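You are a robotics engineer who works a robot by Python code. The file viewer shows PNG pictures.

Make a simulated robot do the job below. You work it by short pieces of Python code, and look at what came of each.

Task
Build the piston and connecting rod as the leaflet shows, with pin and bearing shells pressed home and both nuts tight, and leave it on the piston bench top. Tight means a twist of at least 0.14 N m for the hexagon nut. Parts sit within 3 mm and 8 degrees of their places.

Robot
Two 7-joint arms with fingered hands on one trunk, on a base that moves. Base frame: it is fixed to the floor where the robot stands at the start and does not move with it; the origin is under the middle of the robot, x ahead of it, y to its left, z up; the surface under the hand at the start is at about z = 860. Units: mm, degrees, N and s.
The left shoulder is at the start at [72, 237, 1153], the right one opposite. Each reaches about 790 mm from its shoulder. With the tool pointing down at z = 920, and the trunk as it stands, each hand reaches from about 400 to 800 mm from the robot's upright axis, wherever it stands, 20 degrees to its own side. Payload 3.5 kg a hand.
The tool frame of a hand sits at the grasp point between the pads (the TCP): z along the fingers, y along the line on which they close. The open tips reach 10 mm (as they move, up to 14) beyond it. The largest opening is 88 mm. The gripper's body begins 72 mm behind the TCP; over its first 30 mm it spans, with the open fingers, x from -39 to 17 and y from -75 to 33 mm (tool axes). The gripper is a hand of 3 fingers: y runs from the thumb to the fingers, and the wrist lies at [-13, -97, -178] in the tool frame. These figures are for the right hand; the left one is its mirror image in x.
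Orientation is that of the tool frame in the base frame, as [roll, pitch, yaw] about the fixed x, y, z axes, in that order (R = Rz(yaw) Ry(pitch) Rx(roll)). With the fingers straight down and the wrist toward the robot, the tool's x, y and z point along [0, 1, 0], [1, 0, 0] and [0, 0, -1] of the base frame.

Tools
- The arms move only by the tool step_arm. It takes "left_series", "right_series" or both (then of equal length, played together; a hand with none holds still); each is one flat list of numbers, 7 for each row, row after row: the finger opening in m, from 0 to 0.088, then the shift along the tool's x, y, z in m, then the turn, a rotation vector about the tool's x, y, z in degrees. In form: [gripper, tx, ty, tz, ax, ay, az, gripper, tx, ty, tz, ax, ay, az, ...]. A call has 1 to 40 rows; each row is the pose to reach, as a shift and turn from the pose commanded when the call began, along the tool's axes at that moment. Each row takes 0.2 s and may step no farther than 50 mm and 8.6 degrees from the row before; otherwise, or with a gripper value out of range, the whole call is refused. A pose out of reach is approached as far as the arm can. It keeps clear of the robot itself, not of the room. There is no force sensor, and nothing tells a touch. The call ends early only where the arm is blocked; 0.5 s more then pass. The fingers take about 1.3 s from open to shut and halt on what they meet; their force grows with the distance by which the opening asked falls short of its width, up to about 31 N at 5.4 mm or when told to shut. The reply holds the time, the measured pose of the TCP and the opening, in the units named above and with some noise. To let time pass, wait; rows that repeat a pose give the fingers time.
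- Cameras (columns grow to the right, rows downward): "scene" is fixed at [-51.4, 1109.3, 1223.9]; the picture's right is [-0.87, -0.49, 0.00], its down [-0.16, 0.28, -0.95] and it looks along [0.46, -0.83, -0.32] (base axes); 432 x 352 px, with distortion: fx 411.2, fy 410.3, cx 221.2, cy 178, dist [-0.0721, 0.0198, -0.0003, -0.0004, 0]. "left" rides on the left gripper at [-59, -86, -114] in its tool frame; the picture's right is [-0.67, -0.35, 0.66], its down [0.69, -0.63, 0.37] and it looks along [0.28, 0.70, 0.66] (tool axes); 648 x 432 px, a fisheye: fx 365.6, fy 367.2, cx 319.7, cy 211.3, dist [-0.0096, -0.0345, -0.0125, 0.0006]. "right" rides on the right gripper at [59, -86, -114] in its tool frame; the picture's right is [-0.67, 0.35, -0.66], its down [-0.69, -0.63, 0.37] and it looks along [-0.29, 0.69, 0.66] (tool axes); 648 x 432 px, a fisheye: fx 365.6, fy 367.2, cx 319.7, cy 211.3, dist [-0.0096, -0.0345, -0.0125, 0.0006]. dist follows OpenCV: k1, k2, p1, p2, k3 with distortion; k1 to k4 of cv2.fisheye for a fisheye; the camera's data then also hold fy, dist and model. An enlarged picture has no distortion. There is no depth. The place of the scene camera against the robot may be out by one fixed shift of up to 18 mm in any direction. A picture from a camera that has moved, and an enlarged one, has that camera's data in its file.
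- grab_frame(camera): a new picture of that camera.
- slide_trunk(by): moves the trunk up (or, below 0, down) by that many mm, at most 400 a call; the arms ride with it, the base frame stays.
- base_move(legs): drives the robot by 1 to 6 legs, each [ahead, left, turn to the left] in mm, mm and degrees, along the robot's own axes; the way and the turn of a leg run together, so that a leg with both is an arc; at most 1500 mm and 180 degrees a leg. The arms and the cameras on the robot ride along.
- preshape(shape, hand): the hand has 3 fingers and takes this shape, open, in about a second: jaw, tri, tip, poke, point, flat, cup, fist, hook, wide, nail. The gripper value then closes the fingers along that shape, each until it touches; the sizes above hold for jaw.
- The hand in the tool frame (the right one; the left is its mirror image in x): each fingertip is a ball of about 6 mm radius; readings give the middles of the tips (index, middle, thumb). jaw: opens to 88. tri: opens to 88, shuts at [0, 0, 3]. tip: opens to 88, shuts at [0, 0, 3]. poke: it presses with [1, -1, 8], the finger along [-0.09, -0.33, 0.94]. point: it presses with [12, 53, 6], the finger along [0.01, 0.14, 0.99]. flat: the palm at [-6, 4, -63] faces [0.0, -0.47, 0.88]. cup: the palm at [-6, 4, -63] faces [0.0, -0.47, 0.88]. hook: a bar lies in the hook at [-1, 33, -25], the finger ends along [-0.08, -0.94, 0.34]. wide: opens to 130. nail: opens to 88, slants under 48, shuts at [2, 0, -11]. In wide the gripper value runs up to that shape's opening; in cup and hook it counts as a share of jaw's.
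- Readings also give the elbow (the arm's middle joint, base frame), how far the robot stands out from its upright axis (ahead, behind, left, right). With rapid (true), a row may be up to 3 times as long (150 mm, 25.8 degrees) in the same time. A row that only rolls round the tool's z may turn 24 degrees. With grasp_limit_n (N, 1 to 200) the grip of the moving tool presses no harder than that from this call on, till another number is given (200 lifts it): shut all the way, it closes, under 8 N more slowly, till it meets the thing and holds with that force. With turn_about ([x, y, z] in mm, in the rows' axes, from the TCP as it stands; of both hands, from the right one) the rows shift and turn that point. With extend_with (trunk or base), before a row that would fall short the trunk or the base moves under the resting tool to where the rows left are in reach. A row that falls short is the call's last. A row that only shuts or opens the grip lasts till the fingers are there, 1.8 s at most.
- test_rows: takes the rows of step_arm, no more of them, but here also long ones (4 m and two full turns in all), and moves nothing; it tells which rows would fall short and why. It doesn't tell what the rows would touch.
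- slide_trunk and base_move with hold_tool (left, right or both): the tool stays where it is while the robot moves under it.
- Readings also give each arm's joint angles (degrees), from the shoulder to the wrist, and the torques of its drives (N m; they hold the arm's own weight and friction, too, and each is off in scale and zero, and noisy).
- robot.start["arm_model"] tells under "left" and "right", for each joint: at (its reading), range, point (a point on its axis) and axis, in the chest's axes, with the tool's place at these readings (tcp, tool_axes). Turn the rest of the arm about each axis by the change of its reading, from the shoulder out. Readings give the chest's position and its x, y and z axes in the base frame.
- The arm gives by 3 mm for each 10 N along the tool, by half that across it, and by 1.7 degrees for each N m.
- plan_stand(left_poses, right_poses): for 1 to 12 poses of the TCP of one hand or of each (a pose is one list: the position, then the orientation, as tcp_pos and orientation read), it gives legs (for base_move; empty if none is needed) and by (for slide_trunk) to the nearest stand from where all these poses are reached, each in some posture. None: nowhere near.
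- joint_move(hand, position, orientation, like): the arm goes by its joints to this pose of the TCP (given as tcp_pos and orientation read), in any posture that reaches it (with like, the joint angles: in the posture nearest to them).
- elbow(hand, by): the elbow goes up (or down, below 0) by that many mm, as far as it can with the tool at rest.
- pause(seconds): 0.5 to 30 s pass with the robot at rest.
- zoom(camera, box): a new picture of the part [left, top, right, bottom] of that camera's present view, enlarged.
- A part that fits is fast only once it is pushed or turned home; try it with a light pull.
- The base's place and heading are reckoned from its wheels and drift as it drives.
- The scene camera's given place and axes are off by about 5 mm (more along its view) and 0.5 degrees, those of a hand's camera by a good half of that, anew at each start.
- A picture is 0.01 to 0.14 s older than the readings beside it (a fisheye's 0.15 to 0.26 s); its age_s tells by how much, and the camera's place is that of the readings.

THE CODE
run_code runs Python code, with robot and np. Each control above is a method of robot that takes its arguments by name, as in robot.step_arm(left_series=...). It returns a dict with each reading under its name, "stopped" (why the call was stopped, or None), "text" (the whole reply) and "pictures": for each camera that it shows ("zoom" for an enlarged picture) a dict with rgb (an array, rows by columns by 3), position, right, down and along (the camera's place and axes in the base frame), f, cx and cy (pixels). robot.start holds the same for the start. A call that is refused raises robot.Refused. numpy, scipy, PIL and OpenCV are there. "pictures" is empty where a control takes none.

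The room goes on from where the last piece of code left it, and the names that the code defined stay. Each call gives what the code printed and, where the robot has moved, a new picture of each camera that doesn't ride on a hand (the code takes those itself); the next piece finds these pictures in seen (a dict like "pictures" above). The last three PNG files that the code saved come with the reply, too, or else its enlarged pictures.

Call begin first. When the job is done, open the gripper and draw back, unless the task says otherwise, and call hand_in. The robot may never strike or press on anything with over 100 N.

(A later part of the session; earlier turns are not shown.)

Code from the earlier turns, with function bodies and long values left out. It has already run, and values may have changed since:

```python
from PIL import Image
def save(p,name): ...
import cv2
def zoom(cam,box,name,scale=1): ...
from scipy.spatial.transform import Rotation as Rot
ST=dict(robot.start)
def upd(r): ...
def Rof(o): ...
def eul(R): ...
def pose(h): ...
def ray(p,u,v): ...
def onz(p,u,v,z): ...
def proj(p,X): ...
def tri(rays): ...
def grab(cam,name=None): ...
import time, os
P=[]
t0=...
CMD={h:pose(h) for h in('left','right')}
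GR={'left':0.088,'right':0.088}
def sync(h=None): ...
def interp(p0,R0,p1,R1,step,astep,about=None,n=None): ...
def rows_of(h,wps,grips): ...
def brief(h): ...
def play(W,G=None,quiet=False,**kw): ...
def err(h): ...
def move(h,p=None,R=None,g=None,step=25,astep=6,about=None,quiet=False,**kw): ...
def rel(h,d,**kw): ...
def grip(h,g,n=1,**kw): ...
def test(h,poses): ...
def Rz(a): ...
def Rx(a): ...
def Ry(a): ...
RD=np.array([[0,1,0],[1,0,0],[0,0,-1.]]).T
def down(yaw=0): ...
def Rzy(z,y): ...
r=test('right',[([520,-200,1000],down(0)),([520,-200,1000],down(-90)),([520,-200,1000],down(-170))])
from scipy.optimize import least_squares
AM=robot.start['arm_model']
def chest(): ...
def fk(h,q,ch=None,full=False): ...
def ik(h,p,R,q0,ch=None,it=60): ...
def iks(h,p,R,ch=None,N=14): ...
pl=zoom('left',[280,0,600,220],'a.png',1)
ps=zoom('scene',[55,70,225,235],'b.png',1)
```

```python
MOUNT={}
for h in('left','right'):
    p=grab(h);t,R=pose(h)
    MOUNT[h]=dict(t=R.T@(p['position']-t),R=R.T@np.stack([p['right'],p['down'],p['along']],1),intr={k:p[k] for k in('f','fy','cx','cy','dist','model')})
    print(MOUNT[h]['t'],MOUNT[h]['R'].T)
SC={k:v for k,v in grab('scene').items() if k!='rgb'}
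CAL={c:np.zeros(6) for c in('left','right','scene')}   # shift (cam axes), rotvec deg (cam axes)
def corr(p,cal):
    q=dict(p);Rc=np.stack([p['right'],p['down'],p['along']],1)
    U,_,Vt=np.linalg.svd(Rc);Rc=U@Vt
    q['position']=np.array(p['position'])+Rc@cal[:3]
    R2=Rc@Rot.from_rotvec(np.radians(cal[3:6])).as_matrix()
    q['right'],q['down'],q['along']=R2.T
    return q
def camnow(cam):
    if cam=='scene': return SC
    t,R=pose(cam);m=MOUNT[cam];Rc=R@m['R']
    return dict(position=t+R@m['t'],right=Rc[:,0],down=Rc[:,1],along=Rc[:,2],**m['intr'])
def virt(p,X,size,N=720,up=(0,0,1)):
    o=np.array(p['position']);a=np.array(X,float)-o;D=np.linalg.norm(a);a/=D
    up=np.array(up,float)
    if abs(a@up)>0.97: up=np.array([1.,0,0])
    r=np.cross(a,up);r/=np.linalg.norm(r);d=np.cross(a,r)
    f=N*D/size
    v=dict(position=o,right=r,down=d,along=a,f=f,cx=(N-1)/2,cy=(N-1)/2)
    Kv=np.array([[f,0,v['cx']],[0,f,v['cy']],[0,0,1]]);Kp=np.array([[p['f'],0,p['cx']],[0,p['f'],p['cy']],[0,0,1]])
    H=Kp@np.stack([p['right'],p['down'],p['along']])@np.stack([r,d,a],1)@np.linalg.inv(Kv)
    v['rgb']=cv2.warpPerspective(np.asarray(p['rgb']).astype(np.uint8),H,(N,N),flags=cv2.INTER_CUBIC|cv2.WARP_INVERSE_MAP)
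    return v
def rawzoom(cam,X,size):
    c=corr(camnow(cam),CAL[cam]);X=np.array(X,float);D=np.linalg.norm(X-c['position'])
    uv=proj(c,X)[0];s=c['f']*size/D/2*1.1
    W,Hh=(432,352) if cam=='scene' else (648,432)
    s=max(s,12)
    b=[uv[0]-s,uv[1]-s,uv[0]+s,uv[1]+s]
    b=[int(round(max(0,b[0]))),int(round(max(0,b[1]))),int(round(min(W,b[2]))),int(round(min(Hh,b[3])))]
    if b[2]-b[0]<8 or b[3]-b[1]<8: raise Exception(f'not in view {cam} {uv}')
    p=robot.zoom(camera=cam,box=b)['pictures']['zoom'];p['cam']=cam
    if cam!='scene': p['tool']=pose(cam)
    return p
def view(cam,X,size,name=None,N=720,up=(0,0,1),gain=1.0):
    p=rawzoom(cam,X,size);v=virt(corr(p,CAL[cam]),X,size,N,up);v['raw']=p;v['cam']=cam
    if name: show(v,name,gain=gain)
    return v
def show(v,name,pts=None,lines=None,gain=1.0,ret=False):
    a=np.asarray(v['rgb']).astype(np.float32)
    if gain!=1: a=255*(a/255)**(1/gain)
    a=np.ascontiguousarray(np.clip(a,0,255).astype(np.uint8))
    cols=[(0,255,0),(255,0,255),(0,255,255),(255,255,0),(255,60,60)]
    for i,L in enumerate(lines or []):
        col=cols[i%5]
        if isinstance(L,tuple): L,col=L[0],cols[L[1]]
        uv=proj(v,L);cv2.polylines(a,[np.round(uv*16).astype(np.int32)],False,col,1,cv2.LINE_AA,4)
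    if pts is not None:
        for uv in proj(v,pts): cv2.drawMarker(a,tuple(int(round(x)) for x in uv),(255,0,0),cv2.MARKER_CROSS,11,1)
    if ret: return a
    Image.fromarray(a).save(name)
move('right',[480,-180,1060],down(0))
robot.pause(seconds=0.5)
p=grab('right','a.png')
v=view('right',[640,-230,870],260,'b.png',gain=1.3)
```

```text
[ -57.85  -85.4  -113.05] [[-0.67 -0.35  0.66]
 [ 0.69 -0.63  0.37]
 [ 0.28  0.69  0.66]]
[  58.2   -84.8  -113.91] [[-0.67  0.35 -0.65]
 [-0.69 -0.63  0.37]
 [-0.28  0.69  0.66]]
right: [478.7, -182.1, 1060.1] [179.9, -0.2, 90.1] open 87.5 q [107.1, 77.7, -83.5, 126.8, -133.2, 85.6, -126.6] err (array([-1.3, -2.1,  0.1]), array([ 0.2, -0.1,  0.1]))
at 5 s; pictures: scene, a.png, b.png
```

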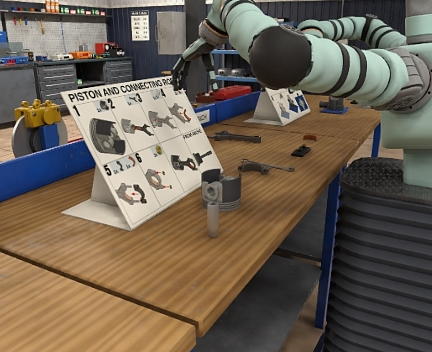

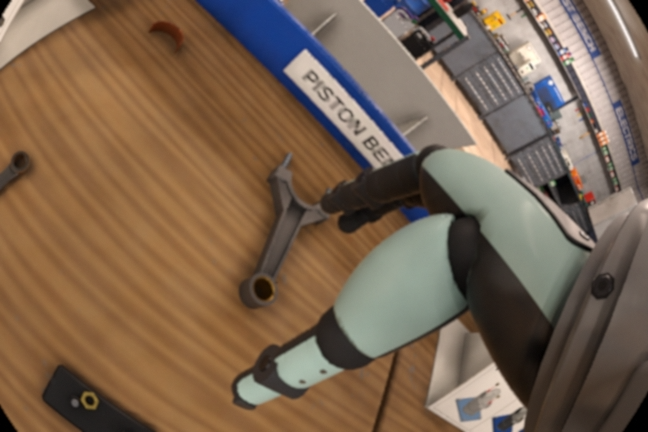

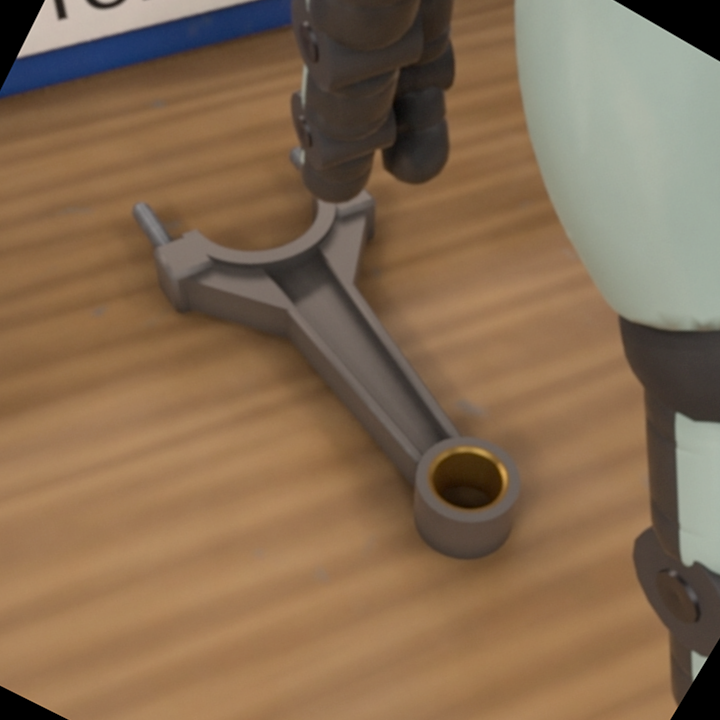

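```python
def ortho(p,c,size,z=860,N=720):
    # top-down picture: up = +x, right = -y
    s=size/N;o=np.array(p['position'])
    A=np.stack([np.array([0,-s,0]),np.array([-s,0,0]),np.array([c[0]+s*(N-1)/2,c[1]+s*(N-1)/2,z])-o],1)
    Kp=np.array([[p['f'],0,p['cx']],[0,p['f'],p['cy']],[0,0,1]])
    H=Kp@np.stack([p['right'],p['down'],p['along']])@A
    rgb=cv2.warpPerspective(np.asarray(p['rgb']).astype(np.uint8),H,(N,N),flags=cv2.INTER_CUBIC|cv2.WARP_INVERSE_MAP)
    return rgb,H
def rest(s=0.5): return upd(robot.pause(seconds=s))
def aim(h,X,R,D,off=(0,0)):
    # tcp position so that the camera sees X at distance D, off = angle offsets (right, down) deg
    m=MOUNT[h];d=np.array([np.tan(np.radians(off[0])),np.tan(np.radians(off[1])),1]);d/=np.linalg.norm(d)
    return np.array(X,float)-R@(m['t']+m['R']@d*D)
VR=[]
T0=np.array([480,-60,860.])
poses=[]
for R,D,off in [(down(0),330,(-20,5)),(down(45),330,(-20,5)),(down(-40),330,(-25,10)),(Ry(25)@down(0),320,(-15,0)),(Ry(25)@down(-50),320,(-25,-10)),(down(-90),330,(-25,5)),(Rx(-20)@down(-60),340,(-30,15)),(Rx(20)@down(20),330,(-30,-10))]:
    p=aim('right',T0,R,D,off);poses.append((p,R));print(p)
test('right',poses)
rest()
p=rawzoom('right',[560,-100,860],220);rgb,H=ortho(p,[560,-100],260);Image.fromarray(rgb).save('a.png')
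```

```text
[ 406.62  -87.21 1034.06]
[ 447.35 -131.12 1034.06]
[ 430.07  -58.4  1050.67]
[ 449.84  -85.84 1033.8 ]
[ 413.27  -48.95 1050.53]
[ 431.24   -2.87 1043.87]
[ 445.68    2.73 1063.16]
[ 441.02 -249.94  962.75]
20 rows: every row is in reach
right fingertips at the last pose, as now bent (base frame): [[485.0, -230.0, 969.0], [491.0, -242.0, 964.0], [394.0, -267.0, 956.0]]
at 6 s; pictures: scene, a.png
```

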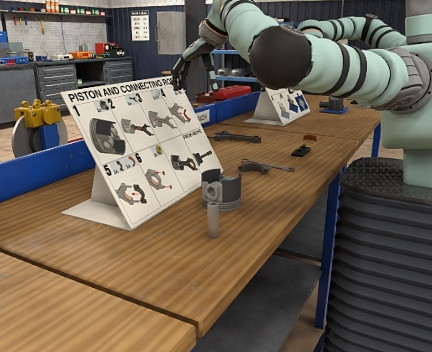

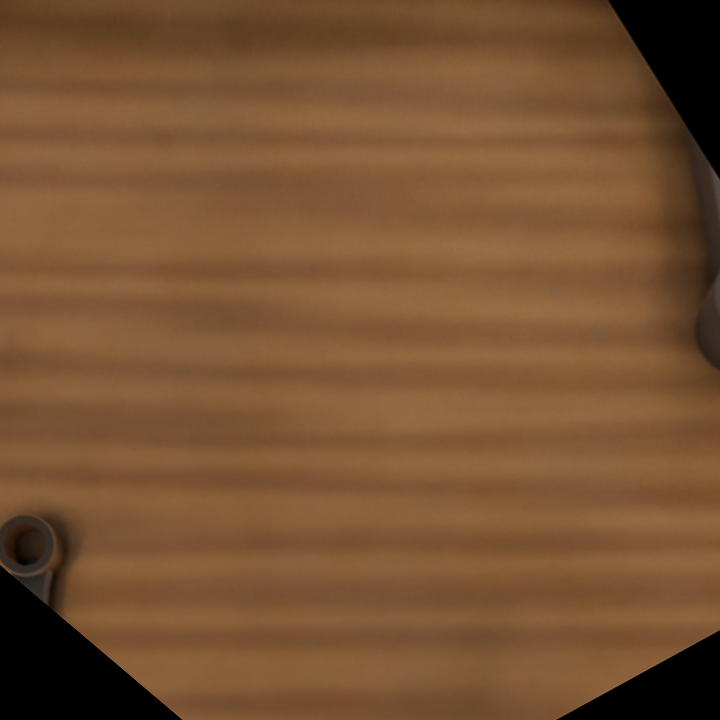

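```python
LM={'nut':np.array([383,-197,882.]),'eye':np.array([570,-238,882.]),'ring':np.array([490,18,868.])}
def collect(h,LM,store,size=60):
    rest(0.6);d={}
    for k,X in LM.items():
        uv=proj(camnow(h),X)[0]
        if 15<uv[0]<633 and 15<uv[1]<417 and (X-camnow(h)['position'])@camnow(h)['along']>0:
            d[k]=rawzoom(h,X,size)
    store.append(d)
def sheet(store,LM,name,size=50,N=150,cal=None):
    rows=[]
    for k,X in LM.items():
        rows.append(np.hstack([ortho(corr(d[k],CAL[d[k]['cam']]),X,size,X[2],N)[0] if k in d else np.zeros((N,N,3),np.uint8) for d in store]))
    Image.fromarray(np.vstack(rows)).save(name)
t0=time.time()
collect('right',LM,VR)
for p,R in poses[:7]:
    move('right',p,R,step=40,astep=8);collect('right',LM,VR)
print(time.time()-t0)
sheet(VR,LM,'a.png')
```

```text
right: [405.8, -87.5, 1034.9] [179.9, -0.1, 90.0] open 87.5 q [111.6, 60.5, -84.2, 136.9, -142.1, 99.9, -106.5] err (array([-0.8, -0.3,  0.8]), array([ 0.1, -0.1, -0. ]))
right: [447.2, -133.2, 1035.9] [-180.0, -0.2, 135.1] open 87.5 q [98.9, 78.9, -79.5, 126.5, -109.5, 57.9, -165.1] err (array([-0.2, -2.1,  1.8]), array([0.1, 0.1, 0.1]))
right: [428.5, -59.4, 1051.0] [179.8, -0.3, 49.7] open 87.5 q [120.6, 42.5, -88.9, 117.2, -137.6, 124.6, -86.8] err (array([-1.6, -1. ,  0.3]), array([ 0.1, -0.3, -0.3]))
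right: [450.5, -86.0, 1034.7] [-155.2, -0.2, 90.1] open 87.5 q [106.8, 56.0, -80.6, 108.8, -115.8, 98.6, -134.3] err (array([ 0.7, -0.2,  0.9]), array([ 0.2, -0.2,  0.1]))
right: [414.3, -50.3, 1051.5] [-163.5, 18.5, 42.7] open 87.5 q [122.6, 37.4, -91.8, 97.6, -116.3, 130.1, -103.0] err (array([ 1. , -1.3,  1. ]), array([ 0.1, -0.4, -0. ]))
right: [431.7, -3.5, 1044.2] [-179.7, -0.1, 0.2] open 87.5 q [125.3, 22.5, -94.9, 84.9, -121.6, 141.7, -65.0] err (array([ 0.5, -0.6,  0.3]), array([ 0.3, -0.1,  0.2]))
right: [447.3, 2.3, 1064.7] [162.2, 9.8, 28.3] open 87.5 q [138.3, 12.1, -109.3, 82.3, -124.5, 138.0, -96.5] err (array([ 1.6, -0.4,  1.5]), array([-0.2, -0.2, -0.1]))
63.98368310928345
at 23 s; pictures: scene, a.png
```

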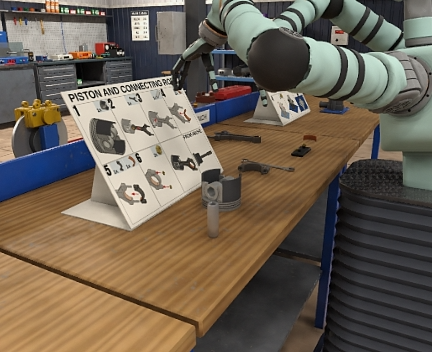

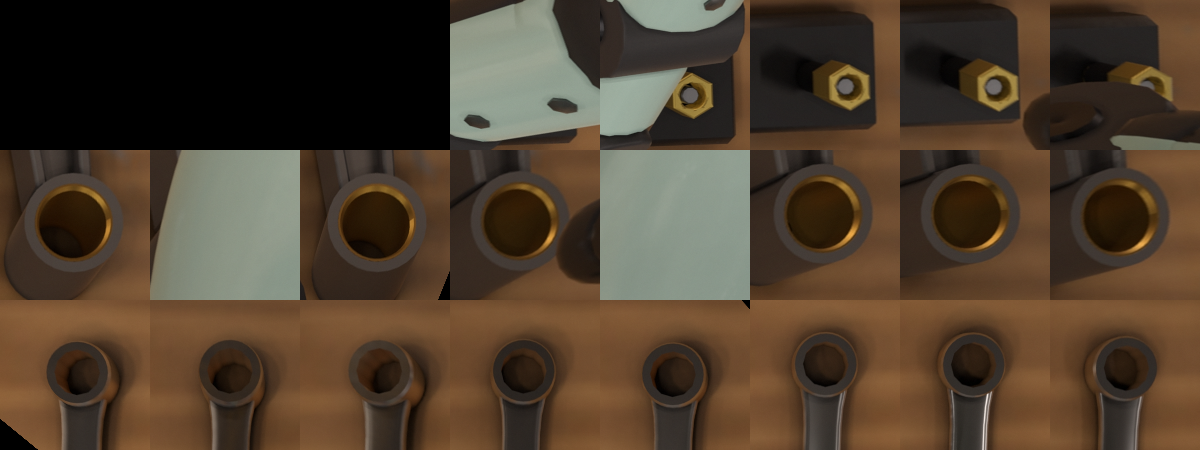

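```python
from scipy.ndimage import map_coordinates,gaussian_filter
from scipy.optimize import minimize
def circfit(img,radii,c0,search,tolr=0.06):
    g=gaussian_filter(img.astype(np.float32),(1.2,1.2,0))
    gy,gx=np.gradient(g,axis=(0,1));th=np.linspace(0,2*np.pi,72,endpoint=False);cs,sn=np.cos(th),np.sin(th)
    def sc(cx,cy,s):
        tot=0
        for r in radii:
            X=cx+r*s*cs;Y=cy+r*s*sn
            v=np.sqrt(sum((map_coordinates(gx[...,c],[Y,X],order=1)*cs+map_coordinates(gy[...,c],[Y,X],order=1)*sn)**2 for c in range(3)))
            tot+=np.sqrt(v+0.05).mean()
        return tot
    best=max((sc(c0[0]+dx,c0[1]+dy,1),c0[0]+dx,c0[1]+dy) for dx in np.arange(-search,search+1,3.) for dy in np.arange(-search,search+1,3.))
    r=minimize(lambda x:-sc(x[0],x[1],1+x[2]/100),[best[1],best[2],0],method='Nelder-Mead',options=dict(xatol=0.02,fatol=1e-4,initial_simplex=np.array([best[1],best[2],0])+np.vstack([np.zeros(3),np.eye(3)*1.5])))
    return r.x,-r.fun
RAD={'eye':[12.6,16.3],'ring':[7.2,10.0],'nut':[4.4,6.7]}
def detect(store,LM,skip=(),size=50,N=300,search=36):
    obs=[];tiles={}
    for i,d in enumerate(store):
        for k,p in d.items():
            if (i,k) in skip: continue
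            X=LM[k];img,H=ortho(corr(p,CAL[p['cam']]),X,size,X[2],N);s=N/size
            x,score=circfit(img,[r*s for r in RAD[k]],((N-1)/2,)*2,search)
            uv=H@np.array([x[0],x[1],1]);uv=uv[:2]/uv[2]
            obs.append((i,k,p,uv,score,x[2]))
            img=img.copy()
            for r in RAD[k]: cv2.circle(img,(int(x[0]*16),int(x[1]*16)),int(r*s*(1+x[2]/100)*16),(0,255,0),1,cv2.LINE_AA,4)
            cv2.putText(img,f'{i}{k} {score:.1f} {x[2]:.1f}',(2,20),0,0.7,(255,255,255),2)
            tiles[(i,k)]=cv2.resize(img,(200,200),interpolation=cv2.INTER_AREA)
    T=list(tiles.values());T+=[np.zeros_like(T[0])]*(-len(T)%6)
    return obs,np.vstack([np.hstack(T[i:i+6]) for i in range(0,len(T),6)])
LM['nut']=np.array([379,-203,882.]);LM['eye']=np.array([571,-238,882.])
obsR,im=detect(VR,LM,skip={(3,'nut'),(7,'nut'),(1,'eye'),(4,'eye')});Image.fromarray(im).save('a.png')
def ba(obs,cams,LM,fixed=False,prior=(3,0.4)):
    ks=sorted({o[1] for o in obs})
    def un(x): return {c:x[6*i:6*i+6] for i,c in enumerate(cams)},{k:(LM[k] if fixed else x[6*len(cams)+3*i:6*len(cams)+3*i+3]) for i,k in enumerate(ks)}
    def f(x):
        cal,L=un(x);r=[]
        for o in obs:
            p=corr(o[2],cal.get(o[2]['cam'],CAL[o[2]['cam']]));oo,d=ray(p,*o[3]);e=L[o[1]]-oo;r+=list((e-d*(e@d))/0.3)
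        for c in cams: r+=list(cal[c][:3]/prior[0])+list(cal[c][3:]/prior[1])
        return np.array(r)
    x0=np.r_[np.concatenate([CAL[c] for c in cams]),np.concatenate([LM[k] for k in ks])]
    s=least_squares(f,x0,loss='soft_l1');cal,L=un(s.x)
    print(cal,L);print('res',np.round(np.linalg.norm(s.fun[:3*len(obs)].reshape(-1,3),axis=1)*0.3,2))
    try: print('sd',np.sqrt(np.diag(np.linalg.pinv(s.jac.T@s.jac)))[:6*len(cams)+3])
    except: pass
    return cal,L
cal,L=ba(obsR,['right'],LM)
```

```text
{'right': array([ 3.59, -1.71,  2.91, -0.11, -0.43, -0.09])} {'eye': array([ 573.16, -237.43,  882.21]), 'nut': array([ 381.04, -199.57,  888.61]), 'ring': array([492.22,  15.97, 870.25])}
res [0.57 0.3  0.82 0.39 0.2  0.91 0.48 1.19 1.42 1.03 0.38 1.94 0.2  0.07 0.46 0.12 0.26]
sd [1.15 0.88 0.91 0.14 0.2  0.09 0.5  0.76 0.96]
at 23 s; pictures: a.png
```

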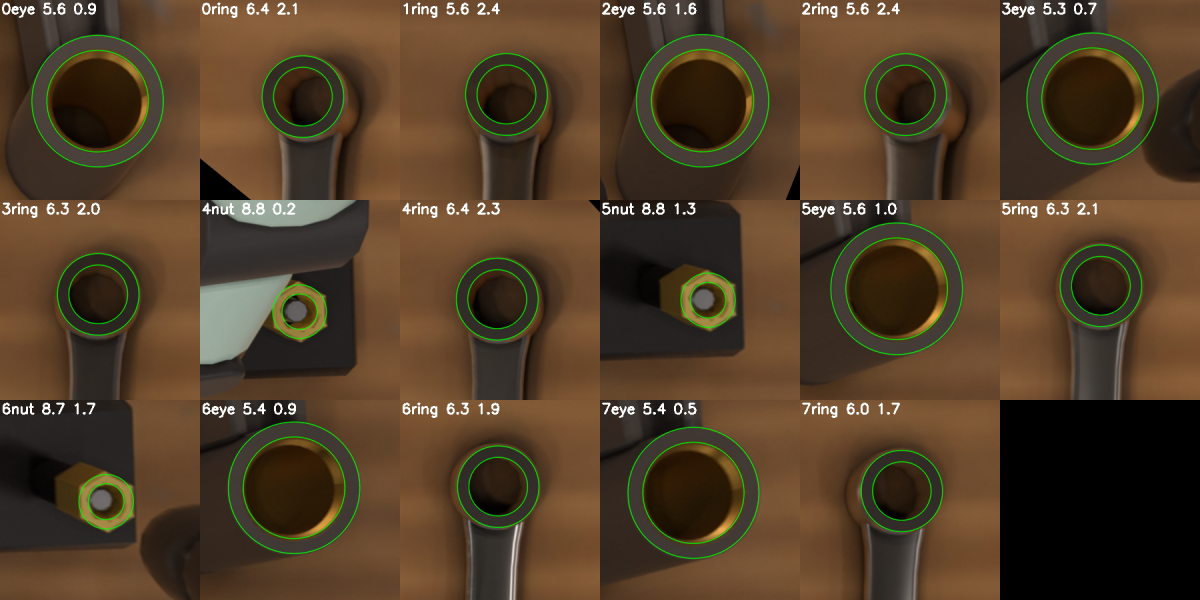

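```python
for d in VR:
    p=d['ring'];t,R=p['tool'];Rc=np.stack([p['right'],p['down'],p['along']],1)
    print(R.T@(p['position']-t),Rot.from_matrix(MOUNT['right']['R'].T@R.T@Rc).as_rotvec(degrees=True),p['f'],p['cx'],p['cy'],p['rgb'].shape)
for o in obsR:
    p=corr(o[2],cal['right']);oo,d=ray(p,*o[3]);e=L[o[1]]-oo;print(o[0],o[1],(e-d*(e@d)),round(np.linalg.norm(e)),d)
print(ST['text'])
```

```text
[  58.7   -84.6  -114.24] [ 0.15  0.19 -0.06] 1499.9 2018.2 639.8 (648, 648, 3)
[  57.2   -85.3  -115.05] [0.16 0.15 0.07] 2316.9 1610.5 624.6 (648, 648, 3)
[  58.6   -84.82 -114.  ] [ 0.05  0.08 -0.02] 2417.3 1192.7 685.1 (648, 648, 3)
[  59.45  -84.97 -115.59] [-0.03  0.03  0.01] 1624.2 1668.1 94.5 (648, 648, 3)
[  58.6   -86.44 -113.78] [0.11 0.02 0.08] 2358.4 1402.3 853.3 (648, 648, 3)
[  58.46  -85.38 -115.95] [-0.04 -0.08  0.01] 1396.0 1522.2 694.6 (648, 648, 3)
[  59.85  -84.6  -113.7 ] [-0.13  0.02 -0.06] 1586.9 1507.1 -149.7 (648, 648, 3)
[  57.7   -85.04 -114.14] [0.17 0.15 0.05] 1169.7 1457.8 -118.3 (648, 648, 3)
0 eye [ 0.26  0.5  -0.04] 359 [ 0.49 -0.31 -0.82]
0 ring [-0.07  0.28  0.11] 349 [ 0.27  0.4  -0.87]
1 ring [-0.14  0.8   0.05] 330 [ 0.51  0.15 -0.85]
2 eye [-0.17 -0.35 -0.02] 360 [ 0.62 -0.24 -0.75]
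2 ring [ 0.09 -0.17 -0.06] 356 [ 0.4   0.47 -0.79]
3 eye [ 0.69 -0.16  0.57] 430 [ 0.39 -0.64 -0.66]
3 ring [ 0.27 -0.38  0.1 ] 311 [ 0.29 -0.06 -0.96]
4 nut [ 1.16 -0.27 -0.02] 334 [-0.13 -0.51 -0.85]
4 ring [ 0.57 -1.3  -0.08] 314 [ 0.22  0.15 -0.96]
5 nut [-0.84  0.53 -0.26] 376 [-0.2  -0.66 -0.73]
5 eye [-0.35 -0.01 -0.14] 416 [ 0.28 -0.69 -0.67]
5 ring [-1.87  0.42 -0.3 ] 295 [ 0.13 -0.11 -0.99]
6 nut [-0.02 -0.13  0.14] 403 [-0.27 -0.69 -0.68]
6 eye [-0.05  0.02 -0.04] 429 [ 0.2  -0.73 -0.65]
6 ring [-0.01 -0.45  0.09] 297 [ 0.01 -0.21 -0.98]
7 eye [-0.02  0.06 -0.1 ] 467 [ 0.25 -0.79 -0.55]
7 ring [-0.06  0.23 -0.11] 296 [ 0.13 -0.4  -0.91]
t: 23.3
left_tcp_pos: [480.5, 303.4, 1114.7]
left_orientation: [-179.9, 0.1, 90.1]
left_opening: 87.6
left_shape: jaw
left_fingertips: [[-4.3, 49.6, 2.7], [9.1, 49.6, 3.2], [0.7, -50.2, 0.7]]
left_joint angles: [68.5, 88.4, -30.7, 118.9, 112.3, -101.9, 80.8]
left_joint torques: [7.98, 6.25, 5.02, -0.23, -0.48, -0.08, -0.06]
left_elbow: [195.4, 507.4, 1196.8]
right_tcp_pos: [447.3, 2.2, 1064.6]
right_orientation: [162.4, 9.6, 28.3]
right_opening: 87.5
right_shape: jaw
right_fingertips: [[5.1, 48.9, 1.9], [-8.8, 50.0, 2.8], [-0.4, -50.6, 1.0]]
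right_joint angles: [138.3, 12.1, -109.2, 82.4, -124.5, 138.0, -96.2]
right_joint torques: [10.82, 7.75, 3.12, -3.2, -0.26, 0.04, 0.05]
right_elbow: [302.0, -114.6, 1326.9]
trunk travel left (down, up): [-220.0, 235.0]
robot x, y, heading: [2.4, -2.0, -0.1]
stands out: [544.0, 230.0, 579.0, 304.0]
chest position: [17.5, 1.6, 1142.4]
chest axes: [[0.9888, -0.0003, -0.1492], [0.0, 1.0, -0.002], [0.1492, 0.002, 0.9888]]
at 23 s; pictures: none, as the robot has not moved
```

```python
def meanmount(h,ps):
    ts=[];Rs=[]
    for p in ps:
        t,R=p['tool'];Rc=np.stack([p['right'],p['down'],p['along']],1)
        ts.append(R.T@(p['position']-t));Rs.append(R.T@Rc)
    MOUNT[h]['t']=np.mean(ts,0);MOUNT[h]['R']=Rot.from_matrix(Rs).mean().as_matrix();print(MOUNT[h]['t'],np.std(ts,0))
meanmount('right',[d['ring'] for d in VR])
def fuse(p,w,tool=None):
    if p['cam']=='scene': return p
    t,R=tool or p['tool'];m=MOUNT[p['cam']];q=dict(p)
    Rc=Rot.from_matrix(np.stack([p['right'],p['down'],p['along']],1));R2=Rot.from_matrix(R@m['R'])
    Rm=(Rc*Rot.from_rotvec((Rc.inv()*R2).as_rotvec()*w)).as_matrix()
    q['position']=(1-w)*np.array(p['position'])+w*(t+R@m['t']);q['right'],q['down'],q['along']=Rm.T
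    return q
for w in(0,0.5,1):
    print(w);ba([(o[0],o[1],fuse(o[2],w))+o[3:] for o in obsR],['right'],LM)
cm=[([480,-180,1060],down(0))]+poses[:7]
print('cmd');ba([(o[0],o[1],fuse(o[2],1,(np.array(cm[o[0]][0],float),cm[o[0]][1])))+o[3:] for o in obsR],['right'],LM)
```

```text
[  58.57  -85.14 -114.56] [0.8  0.56 0.8 ]
0
{'right': array([ 3.59, -1.71,  2.91, -0.11, -0.43, -0.09])} {'eye': array([ 573.16, -237.43,  882.21]), 'nut': array([ 381.04, -199.57,  888.61]), 'ring': array([492.22,  15.97, 870.25])}
res [0.57 0.3  0.82 0.39 0.2  0.91 0.48 1.19 1.42 1.03 0.38 1.94 0.2  0.07 0.46 0.12 0.26]
sd [1.15 0.88 0.91 0.14 0.2  0.09 0.5  0.76 0.96]
0.5
{'right': array([ 0.53, -1.4 ,  3.98, -0.2 , -0.12, -0.13])} {'eye': array([ 572.31, -237.54,  880.85]), 'nut': array([ 380.57, -199.05,  888.21]), 'ring': array([492.04,  15.7 , 868.24])}
res [0.57 0.4  0.3  0.41 0.37 0.86 0.39 0.88 1.4  0.88 0.2  1.13 0.12 0.27 0.38 0.12 0.63]
sd [1.07 0.97 0.75 0.15 0.17 0.09 0.51 0.66 0.88]
1
{'right': array([-1.96, -0.88,  4.83, -0.27,  0.13, -0.16])} {'eye': array([ 571.6, -237.9,  879.3]), 'nut': array([ 379.88, -199.09,  887.35]), 'ring': array([491.59,  15.55, 866.37])}
res [0.74 0.54 0.53 0.74 0.84 0.81 0.35 0.42 1.1  0.82 0.08 0.87 0.06 0.58 0.33 0.27 1.14]
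sd [1.02 1.21 0.72 0.19 0.17 0.1  0.52 0.63 0.92]
cmd
{'right': array([-1.41, -0.89,  1.02, -0.05,  0.41, -0.07])} {'eye': array([ 571.57, -236.52,  882.21]), 'nut': array([ 379.27, -199.54,  888.58]), 'ring': array([491.68,  17.03, 868.43])}
res [0.07 0.42 0.39 0.12 0.98 0.22 0.2  0.29 0.41 0.1  0.24 0.67 0.22 1.18 0.59 1.7  1.8 ]
sd [1.11 1.03 0.69 0.14 0.18 0.09 0.56 0.54 0.86]
at 23 s; pictures: none, as the robot has not moved
```

```python
LM['eye']=np.array([572.,-237.3,881]);LM['nut']=np.array([380.3,-199.3,888]);LM['ring']=np.array([492,16,868.5])
def calposes(h,X,spec):
    s=1 if h=='right' else -1
    out=[]
    for yaw,tx,ty in spec:
        R=down(yaw)@Rx(tx)@Ry(ty)
        out.append((np.array(X)-R@np.array([15*s,0,60]),R))
    return out
cp=calposes('right',LM['eye'],[(-60,0,0),(-90,20,0),(-120,0,-20),(-150,10,0),(-165,25,10),(-130,0,25),(-90,-20,0),(-60,0,-30),(-30,30,0),(-30,0,30),(0,-25,0),(0,0,-35),(20,25,20),(30,0,0),(10,35,-20)])
for p,R in cp:
    q,e=ik('right',p,R,ST['right_joint angles']);pts=fk('right',q,None,True)[2];print(p,np.round(q),round(e,3),np.round(pts[5]))
test('right',[([520,-150,1050],down(-60))]+cp[:7]);
```

```text
[ 559.01 -244.8   941.  ] [ 114.   54. -115.   97. -131.   94.  -80.] 0.0 [ 500. -167. 1119.]
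[ 557.   -257.82  937.38] [ 105.   59. -103.   86. -114.   98.  -74.] 0.0 [ 544. -228. 1138.]
[ 577.56 -240.51  942.51] [ 101.   19. -133.   15. -113.  153. -125.] 0.043 [ 662. -177. 1118.]
[ 555.48 -229.52  940.09] [ 106.   43. -108.   63. -102.  120.  -38.] 0.0 [ 605. -186. 1132.]
[ 542.42 -219.15  932.19] [ 104.   52. -100.   84. -105.  102.    7.] 0.0 [ 545. -174. 1130.]
[ 542.16 -212.26  929.04] [ 113.   33. -120.   78. -115.  116.  -24.] 0.0 [ 538.  -82. 1085.]
[ 557.   -216.78  937.38] [ 116.   26. -129.   73. -122.  119.  -73.] 0.0 [ 544.  -65. 1071.]
[ 586.73 -228.8   940.46] [ 111.   27. -124.   55. -119.  115. -128.] 0.001 [ 606. -106. 1101.]
[ 590.48 -265.29  932.96] [  99.   58.  -98.   70. -102.   84. -144.] 0.0 [ 588. -279. 1135.]
[ 550.5  -274.53  925.46] [  67.   83.  -71.  116. -154.   55.  -81.] 0.001 [ 417. -313. 1073.]
[ 546.64 -252.3   935.38] [  91.   79. -102.  127. -162.   69.  -92.] 0.585 [ 375. -255. 1066.]
[ 572.   -215.17  938.75] [ 120.   43. -127.  100. -140.   80. -123.] 0.0 [ 475. -123. 1092.]
[ 604.19 -262.42  927.45] [  86.   55.  -79.   53.  -90.   83. -170.] 0.559 [ 615. -340. 1116.]
[ 579.5  -250.29  941.  ] [ 100.   74. -103.   97.  -95.   36. -170.] 0.082 [ 502. -310. 1119.]
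[ 605.63 -224.85  931.39] [ 109.   37. -117.   56.  -94.   83. -170.] 0.373 [ 618. -174. 1128.]
16 rows: every row is in reach
right fingertips at the last pose, as now bent (base frame): [[562.0, -264.0, 953.0], [548.0, -266.0, 952.0], [557.0, -171.0, 920.0]]
at 23 s; pictures: scene
```

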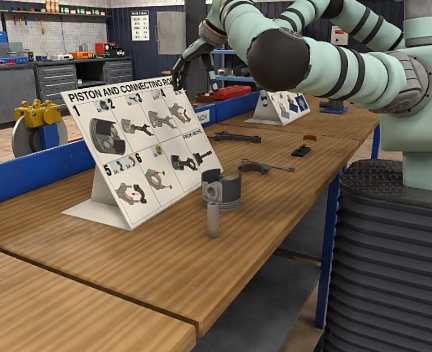

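```python
def ok(h,poses,verbose=True):
    w=[];p0,R0=CMD[h]
    for p,R in poses:
        p=np.array(p,float); w+=interp(p0,R0,p,R,60,12); p0,R0=p,R
    r=robot.test_rows(**{h+'_series':rows_of(h,w,[GR[h]]*len(w))})
    good='every row is in reach' in r['text']
    if not good and verbose: print(r['text'].split('\n')[0])
    return good
move('right',[520,-150,1050],down(-60),step=40,astep=8)
VR2=[]
for p,R in cp:
    if not ok('right',[(p,R)]): continue
    r=move('right',p,R,step=30,astep=8,quiet=True);print(err('right'),ST['right_joint angles'])
    if r['stopped']: break
    collect('right',{'eye':LM['eye']},VR2)
obsR2,im=detect(VR2,LM,search=24);Image.fromarray(im).save('a.png')
```

```text
right: [520.1, -151.9, 1050.4] [179.8, 0.1, 30.3] open 87.5 q [123.7, 49.3, -102.8, 100.9, -130.5, 117.2, -88.9] err (array([ 0.1, -1.9,  0.4]), array([-0.2, -0. ,  0.3]))
(array([-0. , -2.8, -0.7]), array([ 0.1, -0.1,  0.1])) [106.0, 56.5, -105.0, 98.6, -140.4, 102.2, -85.4]
(array([ 0.4, -1.2, -0.9]), array([ 0.2, -0. , -0.1])) [98.2, 60.5, -93.8, 86.9, -122.2, 104.1, -76.5]
(array([ 3.2, -1. ,  0.3]), array([ 0.5, -1. ,  1.1])) [100.9, 19.6, -129.9, 15.4, -118.7, 154.5, -126.7]
(array([ 0. , -1.3,  0.4]), array([ 0.5, -1.4,  0.8])) [101.5, 46.7, -97.6, 66.9, -112.8, 125.0, -37.4]
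(array([-1.1, -1.1,  1.3]), array([ 0.8, -1.3,  0.8])) [94.6, 54.8, -85.7, 87.8, -118.8, 112.0, 4.5]
(array([-0.5, -0.1,  0.8]), array([ 0.6, -1.1,  1.2])) [109.0, 37.7, -111.1, 82.3, -127.5, 123.9, -25.3]
(array([-0.3, -1.2,  0.7]), array([ 0.4, -0.8,  1.1])) [116.4, 28.3, -126.6, 77.1, -125.7, 120.1, -71.3]
(array([-0.4, -1. ,  1.1]), array([ 0.6, -0.9,  1.1])) [113.6, 28.7, -127.0, 59.6, -114.4, 110.2, -123.4]
(array([ 0.5, -2.7,  1. ]), array([ 0.8, -0.9,  1.2])) [99.7, 58.3, -100.9, 71.1, -99.4, 80.2, -143.2]
(array([-0.3, -1.9, -1.7]), array([ 0.5, -1.2,  0.9])) [80.9, 84.4, -90.9, 116.5, -157.6, 47.0, -68.7]
right hand would fall short: row 2, 3, 4 (row 2: joint 5 at its end (1 is at the shoulder); short by 6.0 mm and 11.0 degrees; another posture of the arm reaches the last pose; with extend_with the robot looks for a place from which the rows are in reach)
(array([-1.2, -1.8,  0.9]), array([ 0.5, -1.2,  0.8])) [111.2, 47.6, -116.4, 102.1, -151.6, 88.8, -128.2]
right hand would fall short: row 4, 5 (row 4: joint 7 at its end (1 is at the shoulder); short by 5.0 mm and 6.0 degrees; another posture of the arm reaches the last pose; with extend_with the robot looks for a place from which the rows are in reach)
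(array([-1.2, -1.5, -1. ]), array([ 0.3, -1.5,  0.4])) [99.4, 71.9, -109.0, 95.7, -94.7, 28.0, -171.4]
right hand would fall short: row 1, 2, 3, 4 (row 1: joint 7 at its end (1 is at the shoulder); short by 10.0 mm and 10.0 degrees; another posture of the arm reaches the last pose; with extend_with the robot looks for a place from which the rows are in reach)
at 54 s; pictures: scene, a.png
```

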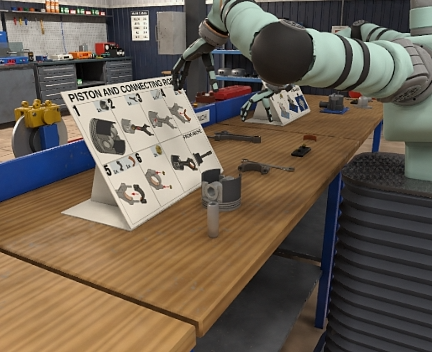

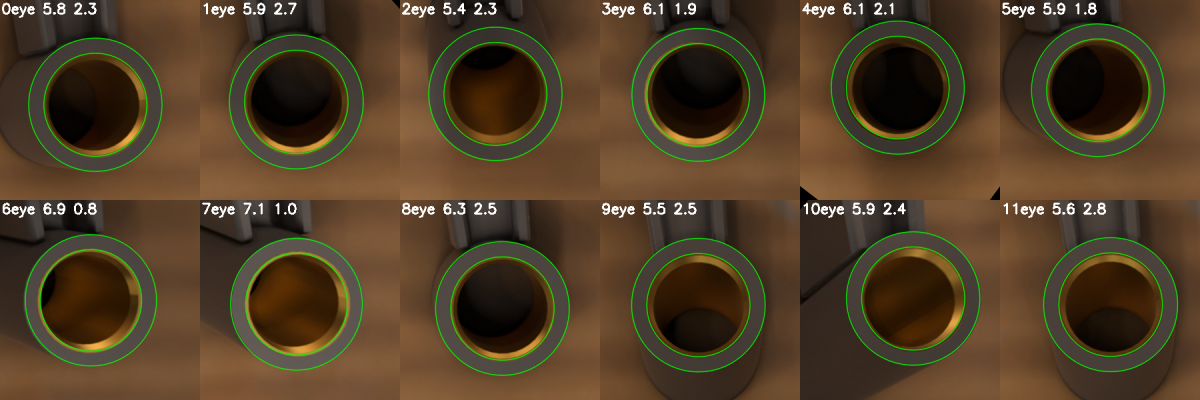

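```python
meanmount('right',[d['ring'] for d in VR]+[d['eye'] for d in VR2])
for w in(0,1,0.5):
    print(w);cal,L=ba([(o[0],o[1],fuse(o[2],w))+o[3:] for o in obsR+obsR2],['right'],LM)
print(ST['text'])
sync('right')
```

```text
[  58.72  -85.29 -114.51] [0.86 0.7  0.79]
0
{'right': array([ 0.76, -3.27,  1.8 , -0.41,  0.04, -0.07])} {'eye': array([ 572.58, -238.27,  881.87]), 'nut': array([ 380.34, -199.44,  888.68]), 'ring': array([492.95,  16.28, 869.18])}
res [0.11 0.14 0.74 0.24 0.47 0.73 0.59 1.55 1.93 1.28 0.87 1.64 0.22 0.31 0.25 0.45 0.51 0.41 0.72 0.45 0.99 0.62 0.44 0.77 0.42 0.38 0.15 1.47 0.25]
sd [0.4  0.38 0.47 0.06 0.06 0.07 0.16 0.16 0.32]
1
{'right': array([-1.07, -1.14,  3.85, -0.15,  0.22, -0.1 ])} {'eye': array([ 571.88, -237.75,  881.45]), 'nut': array([ 380.76, -197.63,  890.77]), 'ring': array([491.9 ,  15.62, 867.91])}
res [1.03 0.65 0.57 0.3  0.8  1.   0.6  0.15 0.93 1.27 0.58 1.15 0.24 0.66 0.44 0.54 0.9  0.3  0.2  0.94 0.12 0.52 1.07 0.82 1.29 1.1  0.57 0.58 0.79]
sd [0.46 0.4  0.49 0.07 0.07 0.08 0.17 0.16 0.41]
0.5
{'right': array([-0.11, -2.31,  2.77, -0.29,  0.14, -0.1 ])} {'eye': array([ 572.15, -237.98,  881.85]), 'nut': array([ 380.51, -198.48,  889.97]), 'ring': array([492.41,  15.88, 868.7 ])}
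res [0.42 0.37 0.34 0.34 0.46 0.79 0.39 0.67 1.36 1.37 0.83 1.37 0.12 0.16 0.17 0.08 0.64 0.1  0.46 0.86 0.55 0.5  0.48 0.09 0.34 0.57 0.25 1.01 0.28]
sd [0.39 0.35 0.45 0.06 0.06 0.07 0.15 0.15 0.32]
t: 53.6
left_tcp_pos: [479.9, 302.2, 1114.0]
left_orientation: [-179.9, 0.1, 90.1]
left_opening: 87.6
left_shape: jaw
left_fingertips: [[-4.3, 49.6, 2.7], [9.1, 49.6, 3.2], [0.7, -50.2, 0.7]]
left_joint angles: [63.1, 86.3, -30.2, 119.1, 107.6, -99.5, 79.9]
left_joint torques: [8.08, 6.49, 4.92, -0.42, -0.48, -0.06, -0.03]
left_elbow: [189.9, 511.1, 1203.6]
right_tcp_pos: [578.1, -251.7, 940.2]
right_orientation: [178.5, 0.5, 120.3]
right_opening: 87.8
right_shape: jaw
right_fingertips: [[5.1, 48.9, 1.9], [-8.8, 50.0, 2.8], [-0.4, -50.6, 1.0]]
right_joint angles: [99.4, 71.9, -109.0, 95.8, -94.9, 28.0, -171.2]
right_joint torques: [11.61, 2.88, 5.92, -1.61, -0.02, -0.25, 0.02]
right_elbow: [272.4, -444.4, 1243.8]
trunk travel left (down, up): [-241.0, 213.0]
robot x, y, heading: [2.4, -2.0, -0.1]
stands out: [641.0, 230.0, 578.0, 524.0]
chest position: [10.6, 1.0, 1163.8]
chest axes: [[0.9923, 0.0, -0.1241], [0.0, 1.0, -0.0002], [0.1241, 0.0002, 0.9923]]
at 54 s; pictures: none, as the robot has not moved
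```

```python
CAL['right']=cal['right'];LM.update(L)
def cc(p): return corr(fuse(p,0.5),CAL[p['cam']])
def view(cam,X,size,name=None,N=720,up=(0,0,1),gain=1.0):
    p=rawzoom(cam,X,size);v=virt(cc(p),X,size,N,up);v['raw']=p;v['cam']=cam
    if name: show(v,name,gain=gain)
    return v
def blend(h,w=1.0):
    p,R=pose(h);p0,R0=CMD[h]
    CMD[h]=(p0+(p-p0)*w,R0@Rot.from_rotvec(Rot.from_matrix(R0.T@R).as_rotvec()*w).as_matrix())
def orthoimg(p,c,size,z,N=720,gain=1.3,grid=10):
    a=ortho(p,c,size,z,N)[0].astype(np.float32);a=np.ascontiguousarray((255*(a/255)**(1/gain)).astype(np.uint8));s=N/size
    if grid:
        for x in np.arange(np.ceil((c[0]-size/2)/grid)*grid,c[0]+size/2,grid):
            v=int(round((N-1)/2-(x-c[0])*s));cv2.line(a,(0,v),(8,v),(255,255,255),1)
            if x%(2*grid)==0: cv2.putText(a,f'{x:.0f}',(10,v+4),0,0.4,(255,255,255),1)
        for y in np.arange(np.ceil((c[1]-size/2)/grid)*grid,c[1]+size/2,grid):
            u=int(round((N-1)/2-(y-c[1])*s));cv2.line(a,(u,0),(u,8),(255,255,255),1)
            if y%(2*grid)==0: cv2.putText(a,f'{y:.0f}',(u-14,20),0,0.4,(255,255,255),1)
    return a
def oxy(c,size,u,v,N=720): s=size/N;return np.array([c[0]-(v-(N-1)/2)*s,c[1]-(u-(N-1)/2)*s])
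RV=[]
X=np.array([660,-230,870.])
for R,D,off in [(Ry(0)@down(0),300,(-25,0)),(down(-70)@Rx(25),290,(-22,8)),(down(-140)@Rx(20),270,(-22,8))]:
    p=aim('right',X,R,D,off);print(p)
    if not ok('right',[(p,R)]): continue
    move('right',p,R,step=40,astep=8);rest(0.6)
    RV.append(cc(rawzoom('right',X,230)))
for p,n in zip(RV,'abc'): Image.fromarray(orthoimg(p,X,240,880,N=840)).save(n+'.png');print(p['position'])
```

```text
[ 600.64 -296.24 1018.2 ]
right: [603.8, -295.4, 1016.6] [-179.6, -0.4, 90.9] open 87.8 q [111.6, 73.3, -112.5, 93.8, -109.3, 47.7, -142.4] err (array([ 3.2,  0.8, -1.6]), array([0.4, 0.4, 0.9]))
[ 641.56 -264.95 1018.66]
right: [644.0, -264.6, 1018.8] [-154.6, 0.3, 20.5] open 87.8 q [109.5, 44.9, -114.3, 48.7, -93.0, 93.8, -119.1] err (array([2.4, 0.3, 0.1]), array([0.3, 0.4, 0.5]))
[ 628.1 -215.9 1000.6]
right: [628.7, -215.2, 1001.5] [-160.2, 0.6, -49.2] open 87.8 q [108.4, 31.4, -118.5, 36.6, -91.5, 116.4, -61.4] err (array([0.6, 0.7, 0.9]), array([0.3, 0.5, 0.8]))
[ 520.82 -238.43 1131.54]
[ 692.07 -217.92 1157.18]
[ 698.44 -236.33 1135.67]
at 63 s; pictures: scene, a.png, b.png, c.png
```

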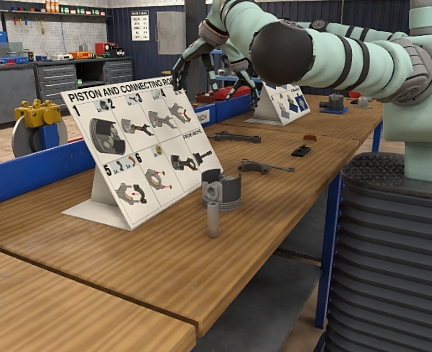

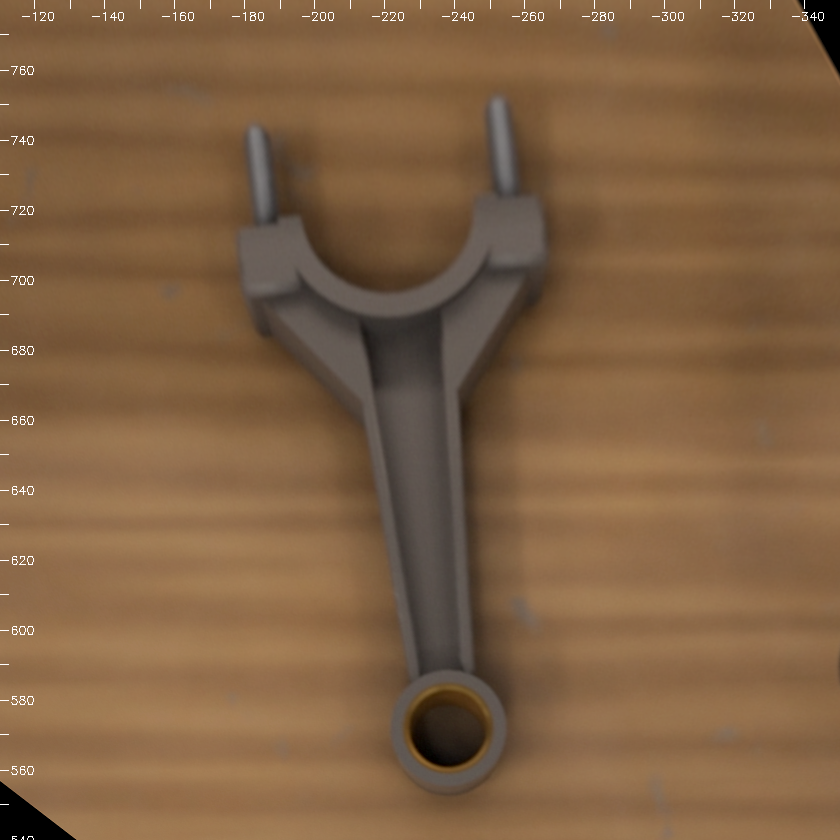

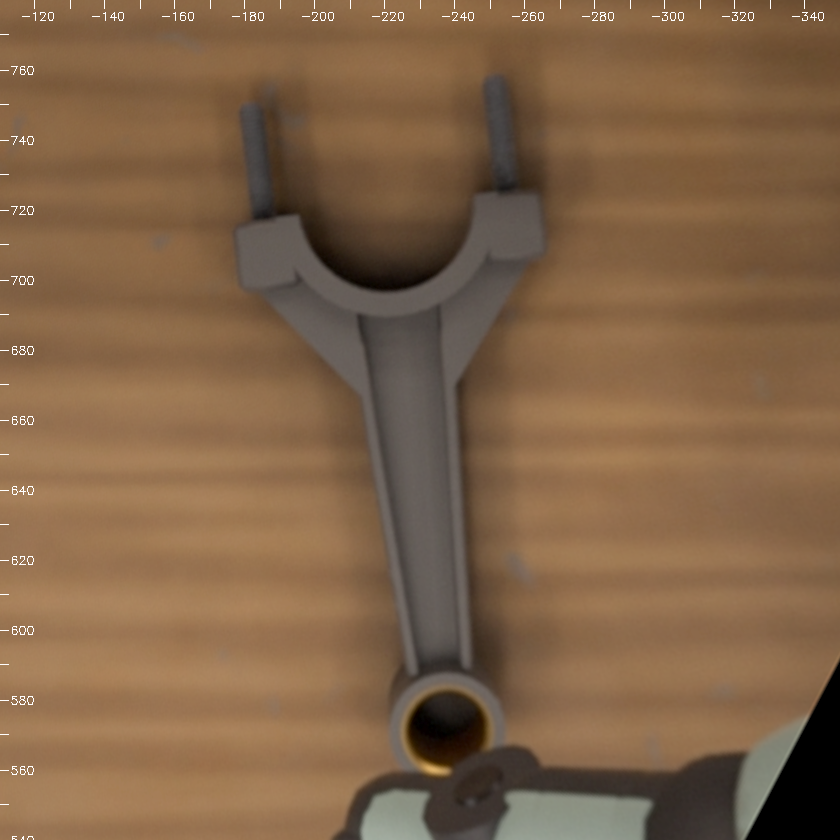

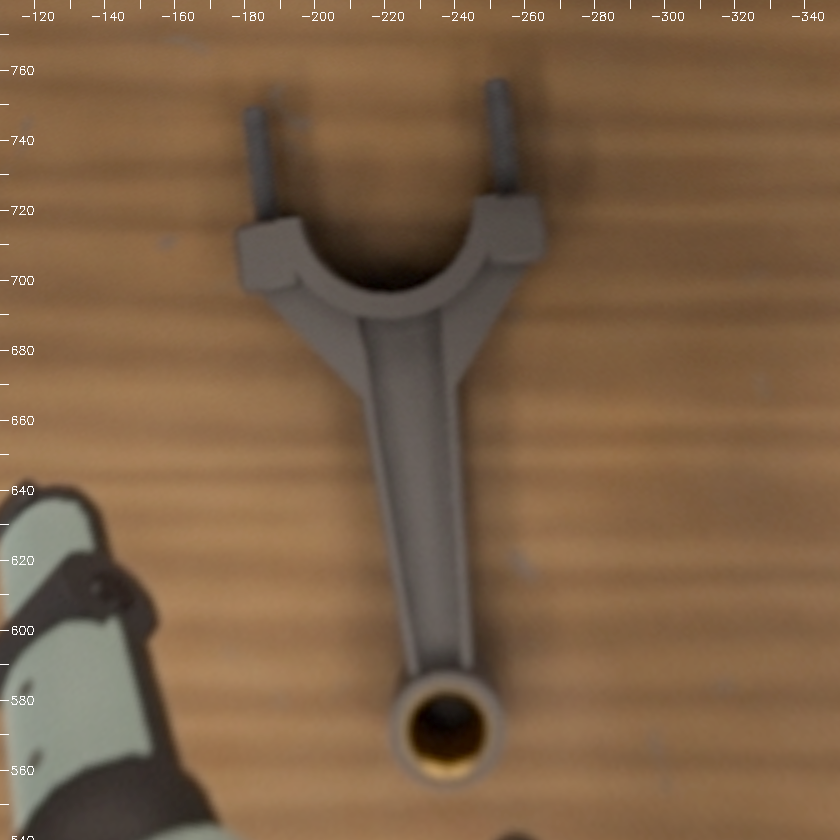

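```python
blend('right',0.8)
OV={}
def shot(h,X,R,D,off,size,key=None,store=OV):
    p=aim(h,X,R,D,off)
    if not ok(h,[(p,R)]): return None
    r=move(h,p,R,step=40,astep=8);rest(0.6)
    v=cc(rawzoom(h,X,size));store.setdefault(key,[]).append(v);return v
move('right',[560,-200,1040],down(-70)@Rx(20),step=40,astep=8)
XA=np.array([746,52,868.]);XB=np.array([395,-350,868.]);XC=np.array([428,85,868.]);XH=np.array([382,-180,875.])
print(aim('right',XA,down(0)@Rx(20),260,(-20,0)),aim('right',XC,down(-30)@Rx(20),240,(-20,8)),aim('right',XB,down(-30)@Rx(10),220,(-20,8)))
shot('right',XA,down(0)@Rx(20),260,(-20,0),80,'A')
shot('right',XC,down(-30)@Rx(20),240,(-20,8),120,'C')
shot('right',XH,down(-30)@Rx(20),220,(-20,8),100,'H')
shot('right',XB,down(-30)@Rx(20),220,(-20,8),80,'B')
for k in OV: print(k,OV[k][0]['position'])
Image.fromarray(np.hstack([orthoimg(OV['A'][0],XA,90,876,N=540),orthoimg(OV['B'][0],XB,90,876,N=540)])).save('a.png')
Image.fromarray(orthoimg(OV['C'][0],XC,120,879,N=720)).save('b.png')
Image.fromarray(orthoimg(OV['H'][0],XH,90,880,N=720)).save('c.png')
```

```text
right: [560.9, -201.0, 1039.7] [-160.2, 0.1, 20.1] open 87.8 q [121.1, 52.3, -116.3, 84.2, -99.3, 91.1, -90.8] err (array([ 0.9, -1. , -0.3]), array([-0.2,  0. ,  0.1]))
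[731.78   3.27 985.1 ] [425.22  54.24 967.6 ] [ 380.74 -377.09  949.34]
right hand would fall short: row 4, 5, 6 (row 4: the arm is stretched; short by 11.0 mm and 3.0 degrees; no clear posture reaches the last pose from here; it does with the base 100.0 mm ahead and 0.0 to the left and the trunk moved by -150.0; with extend_with the robot looks for a place from which the rows are in reach)
right: [425.7, 54.7, 968.4] [-159.8, 0.2, 60.0] open 87.8 q [120.4, 23.7, -104.2, 96.2, -105.0, 80.9, -80.6] err (array([0.5, 0.5, 0.8]), array([-0.1,  0.3, -0. ]))
right: [381.4, -213.8, 956.7] [-159.7, 0.1, 60.1] open 87.8 q [120.5, 72.4, -123.3, 133.7, -122.6, 70.9, -85.3] err (array([1.4, 0.3, 1.8]), array([0.1, 0.3, 0.1]))
right: [393.3, -384.1, 948.3] [-159.7, 0.1, 60.1] open 87.8 q [112.2, 100.5, -123.2, 123.0, -121.1, 68.1, -122.6] err (array([0.3, 0. , 0.4]), array([0.1, 0.3, 0.1]))
C [ 422.59  124.92 1102.4 ]
H [ 378.37 -143.29 1090.95]
B [ 391.67 -314.44 1081.95]
Traceback (most recent call last):
  File "code19", line 17, in <module>
    Image.fromarray(np.hstack([orthoimg(OV['A'][0],XA,90,876,N=540),orthoimg(OV['B'][0],XB,90,876,N=540)])).save('a.png')
                                        ~~^^^^^
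KeyError: 'A'
at 74 s; pictures: scene, 158_zoom.png, 162_zoom.png, 166_zoom.png
```

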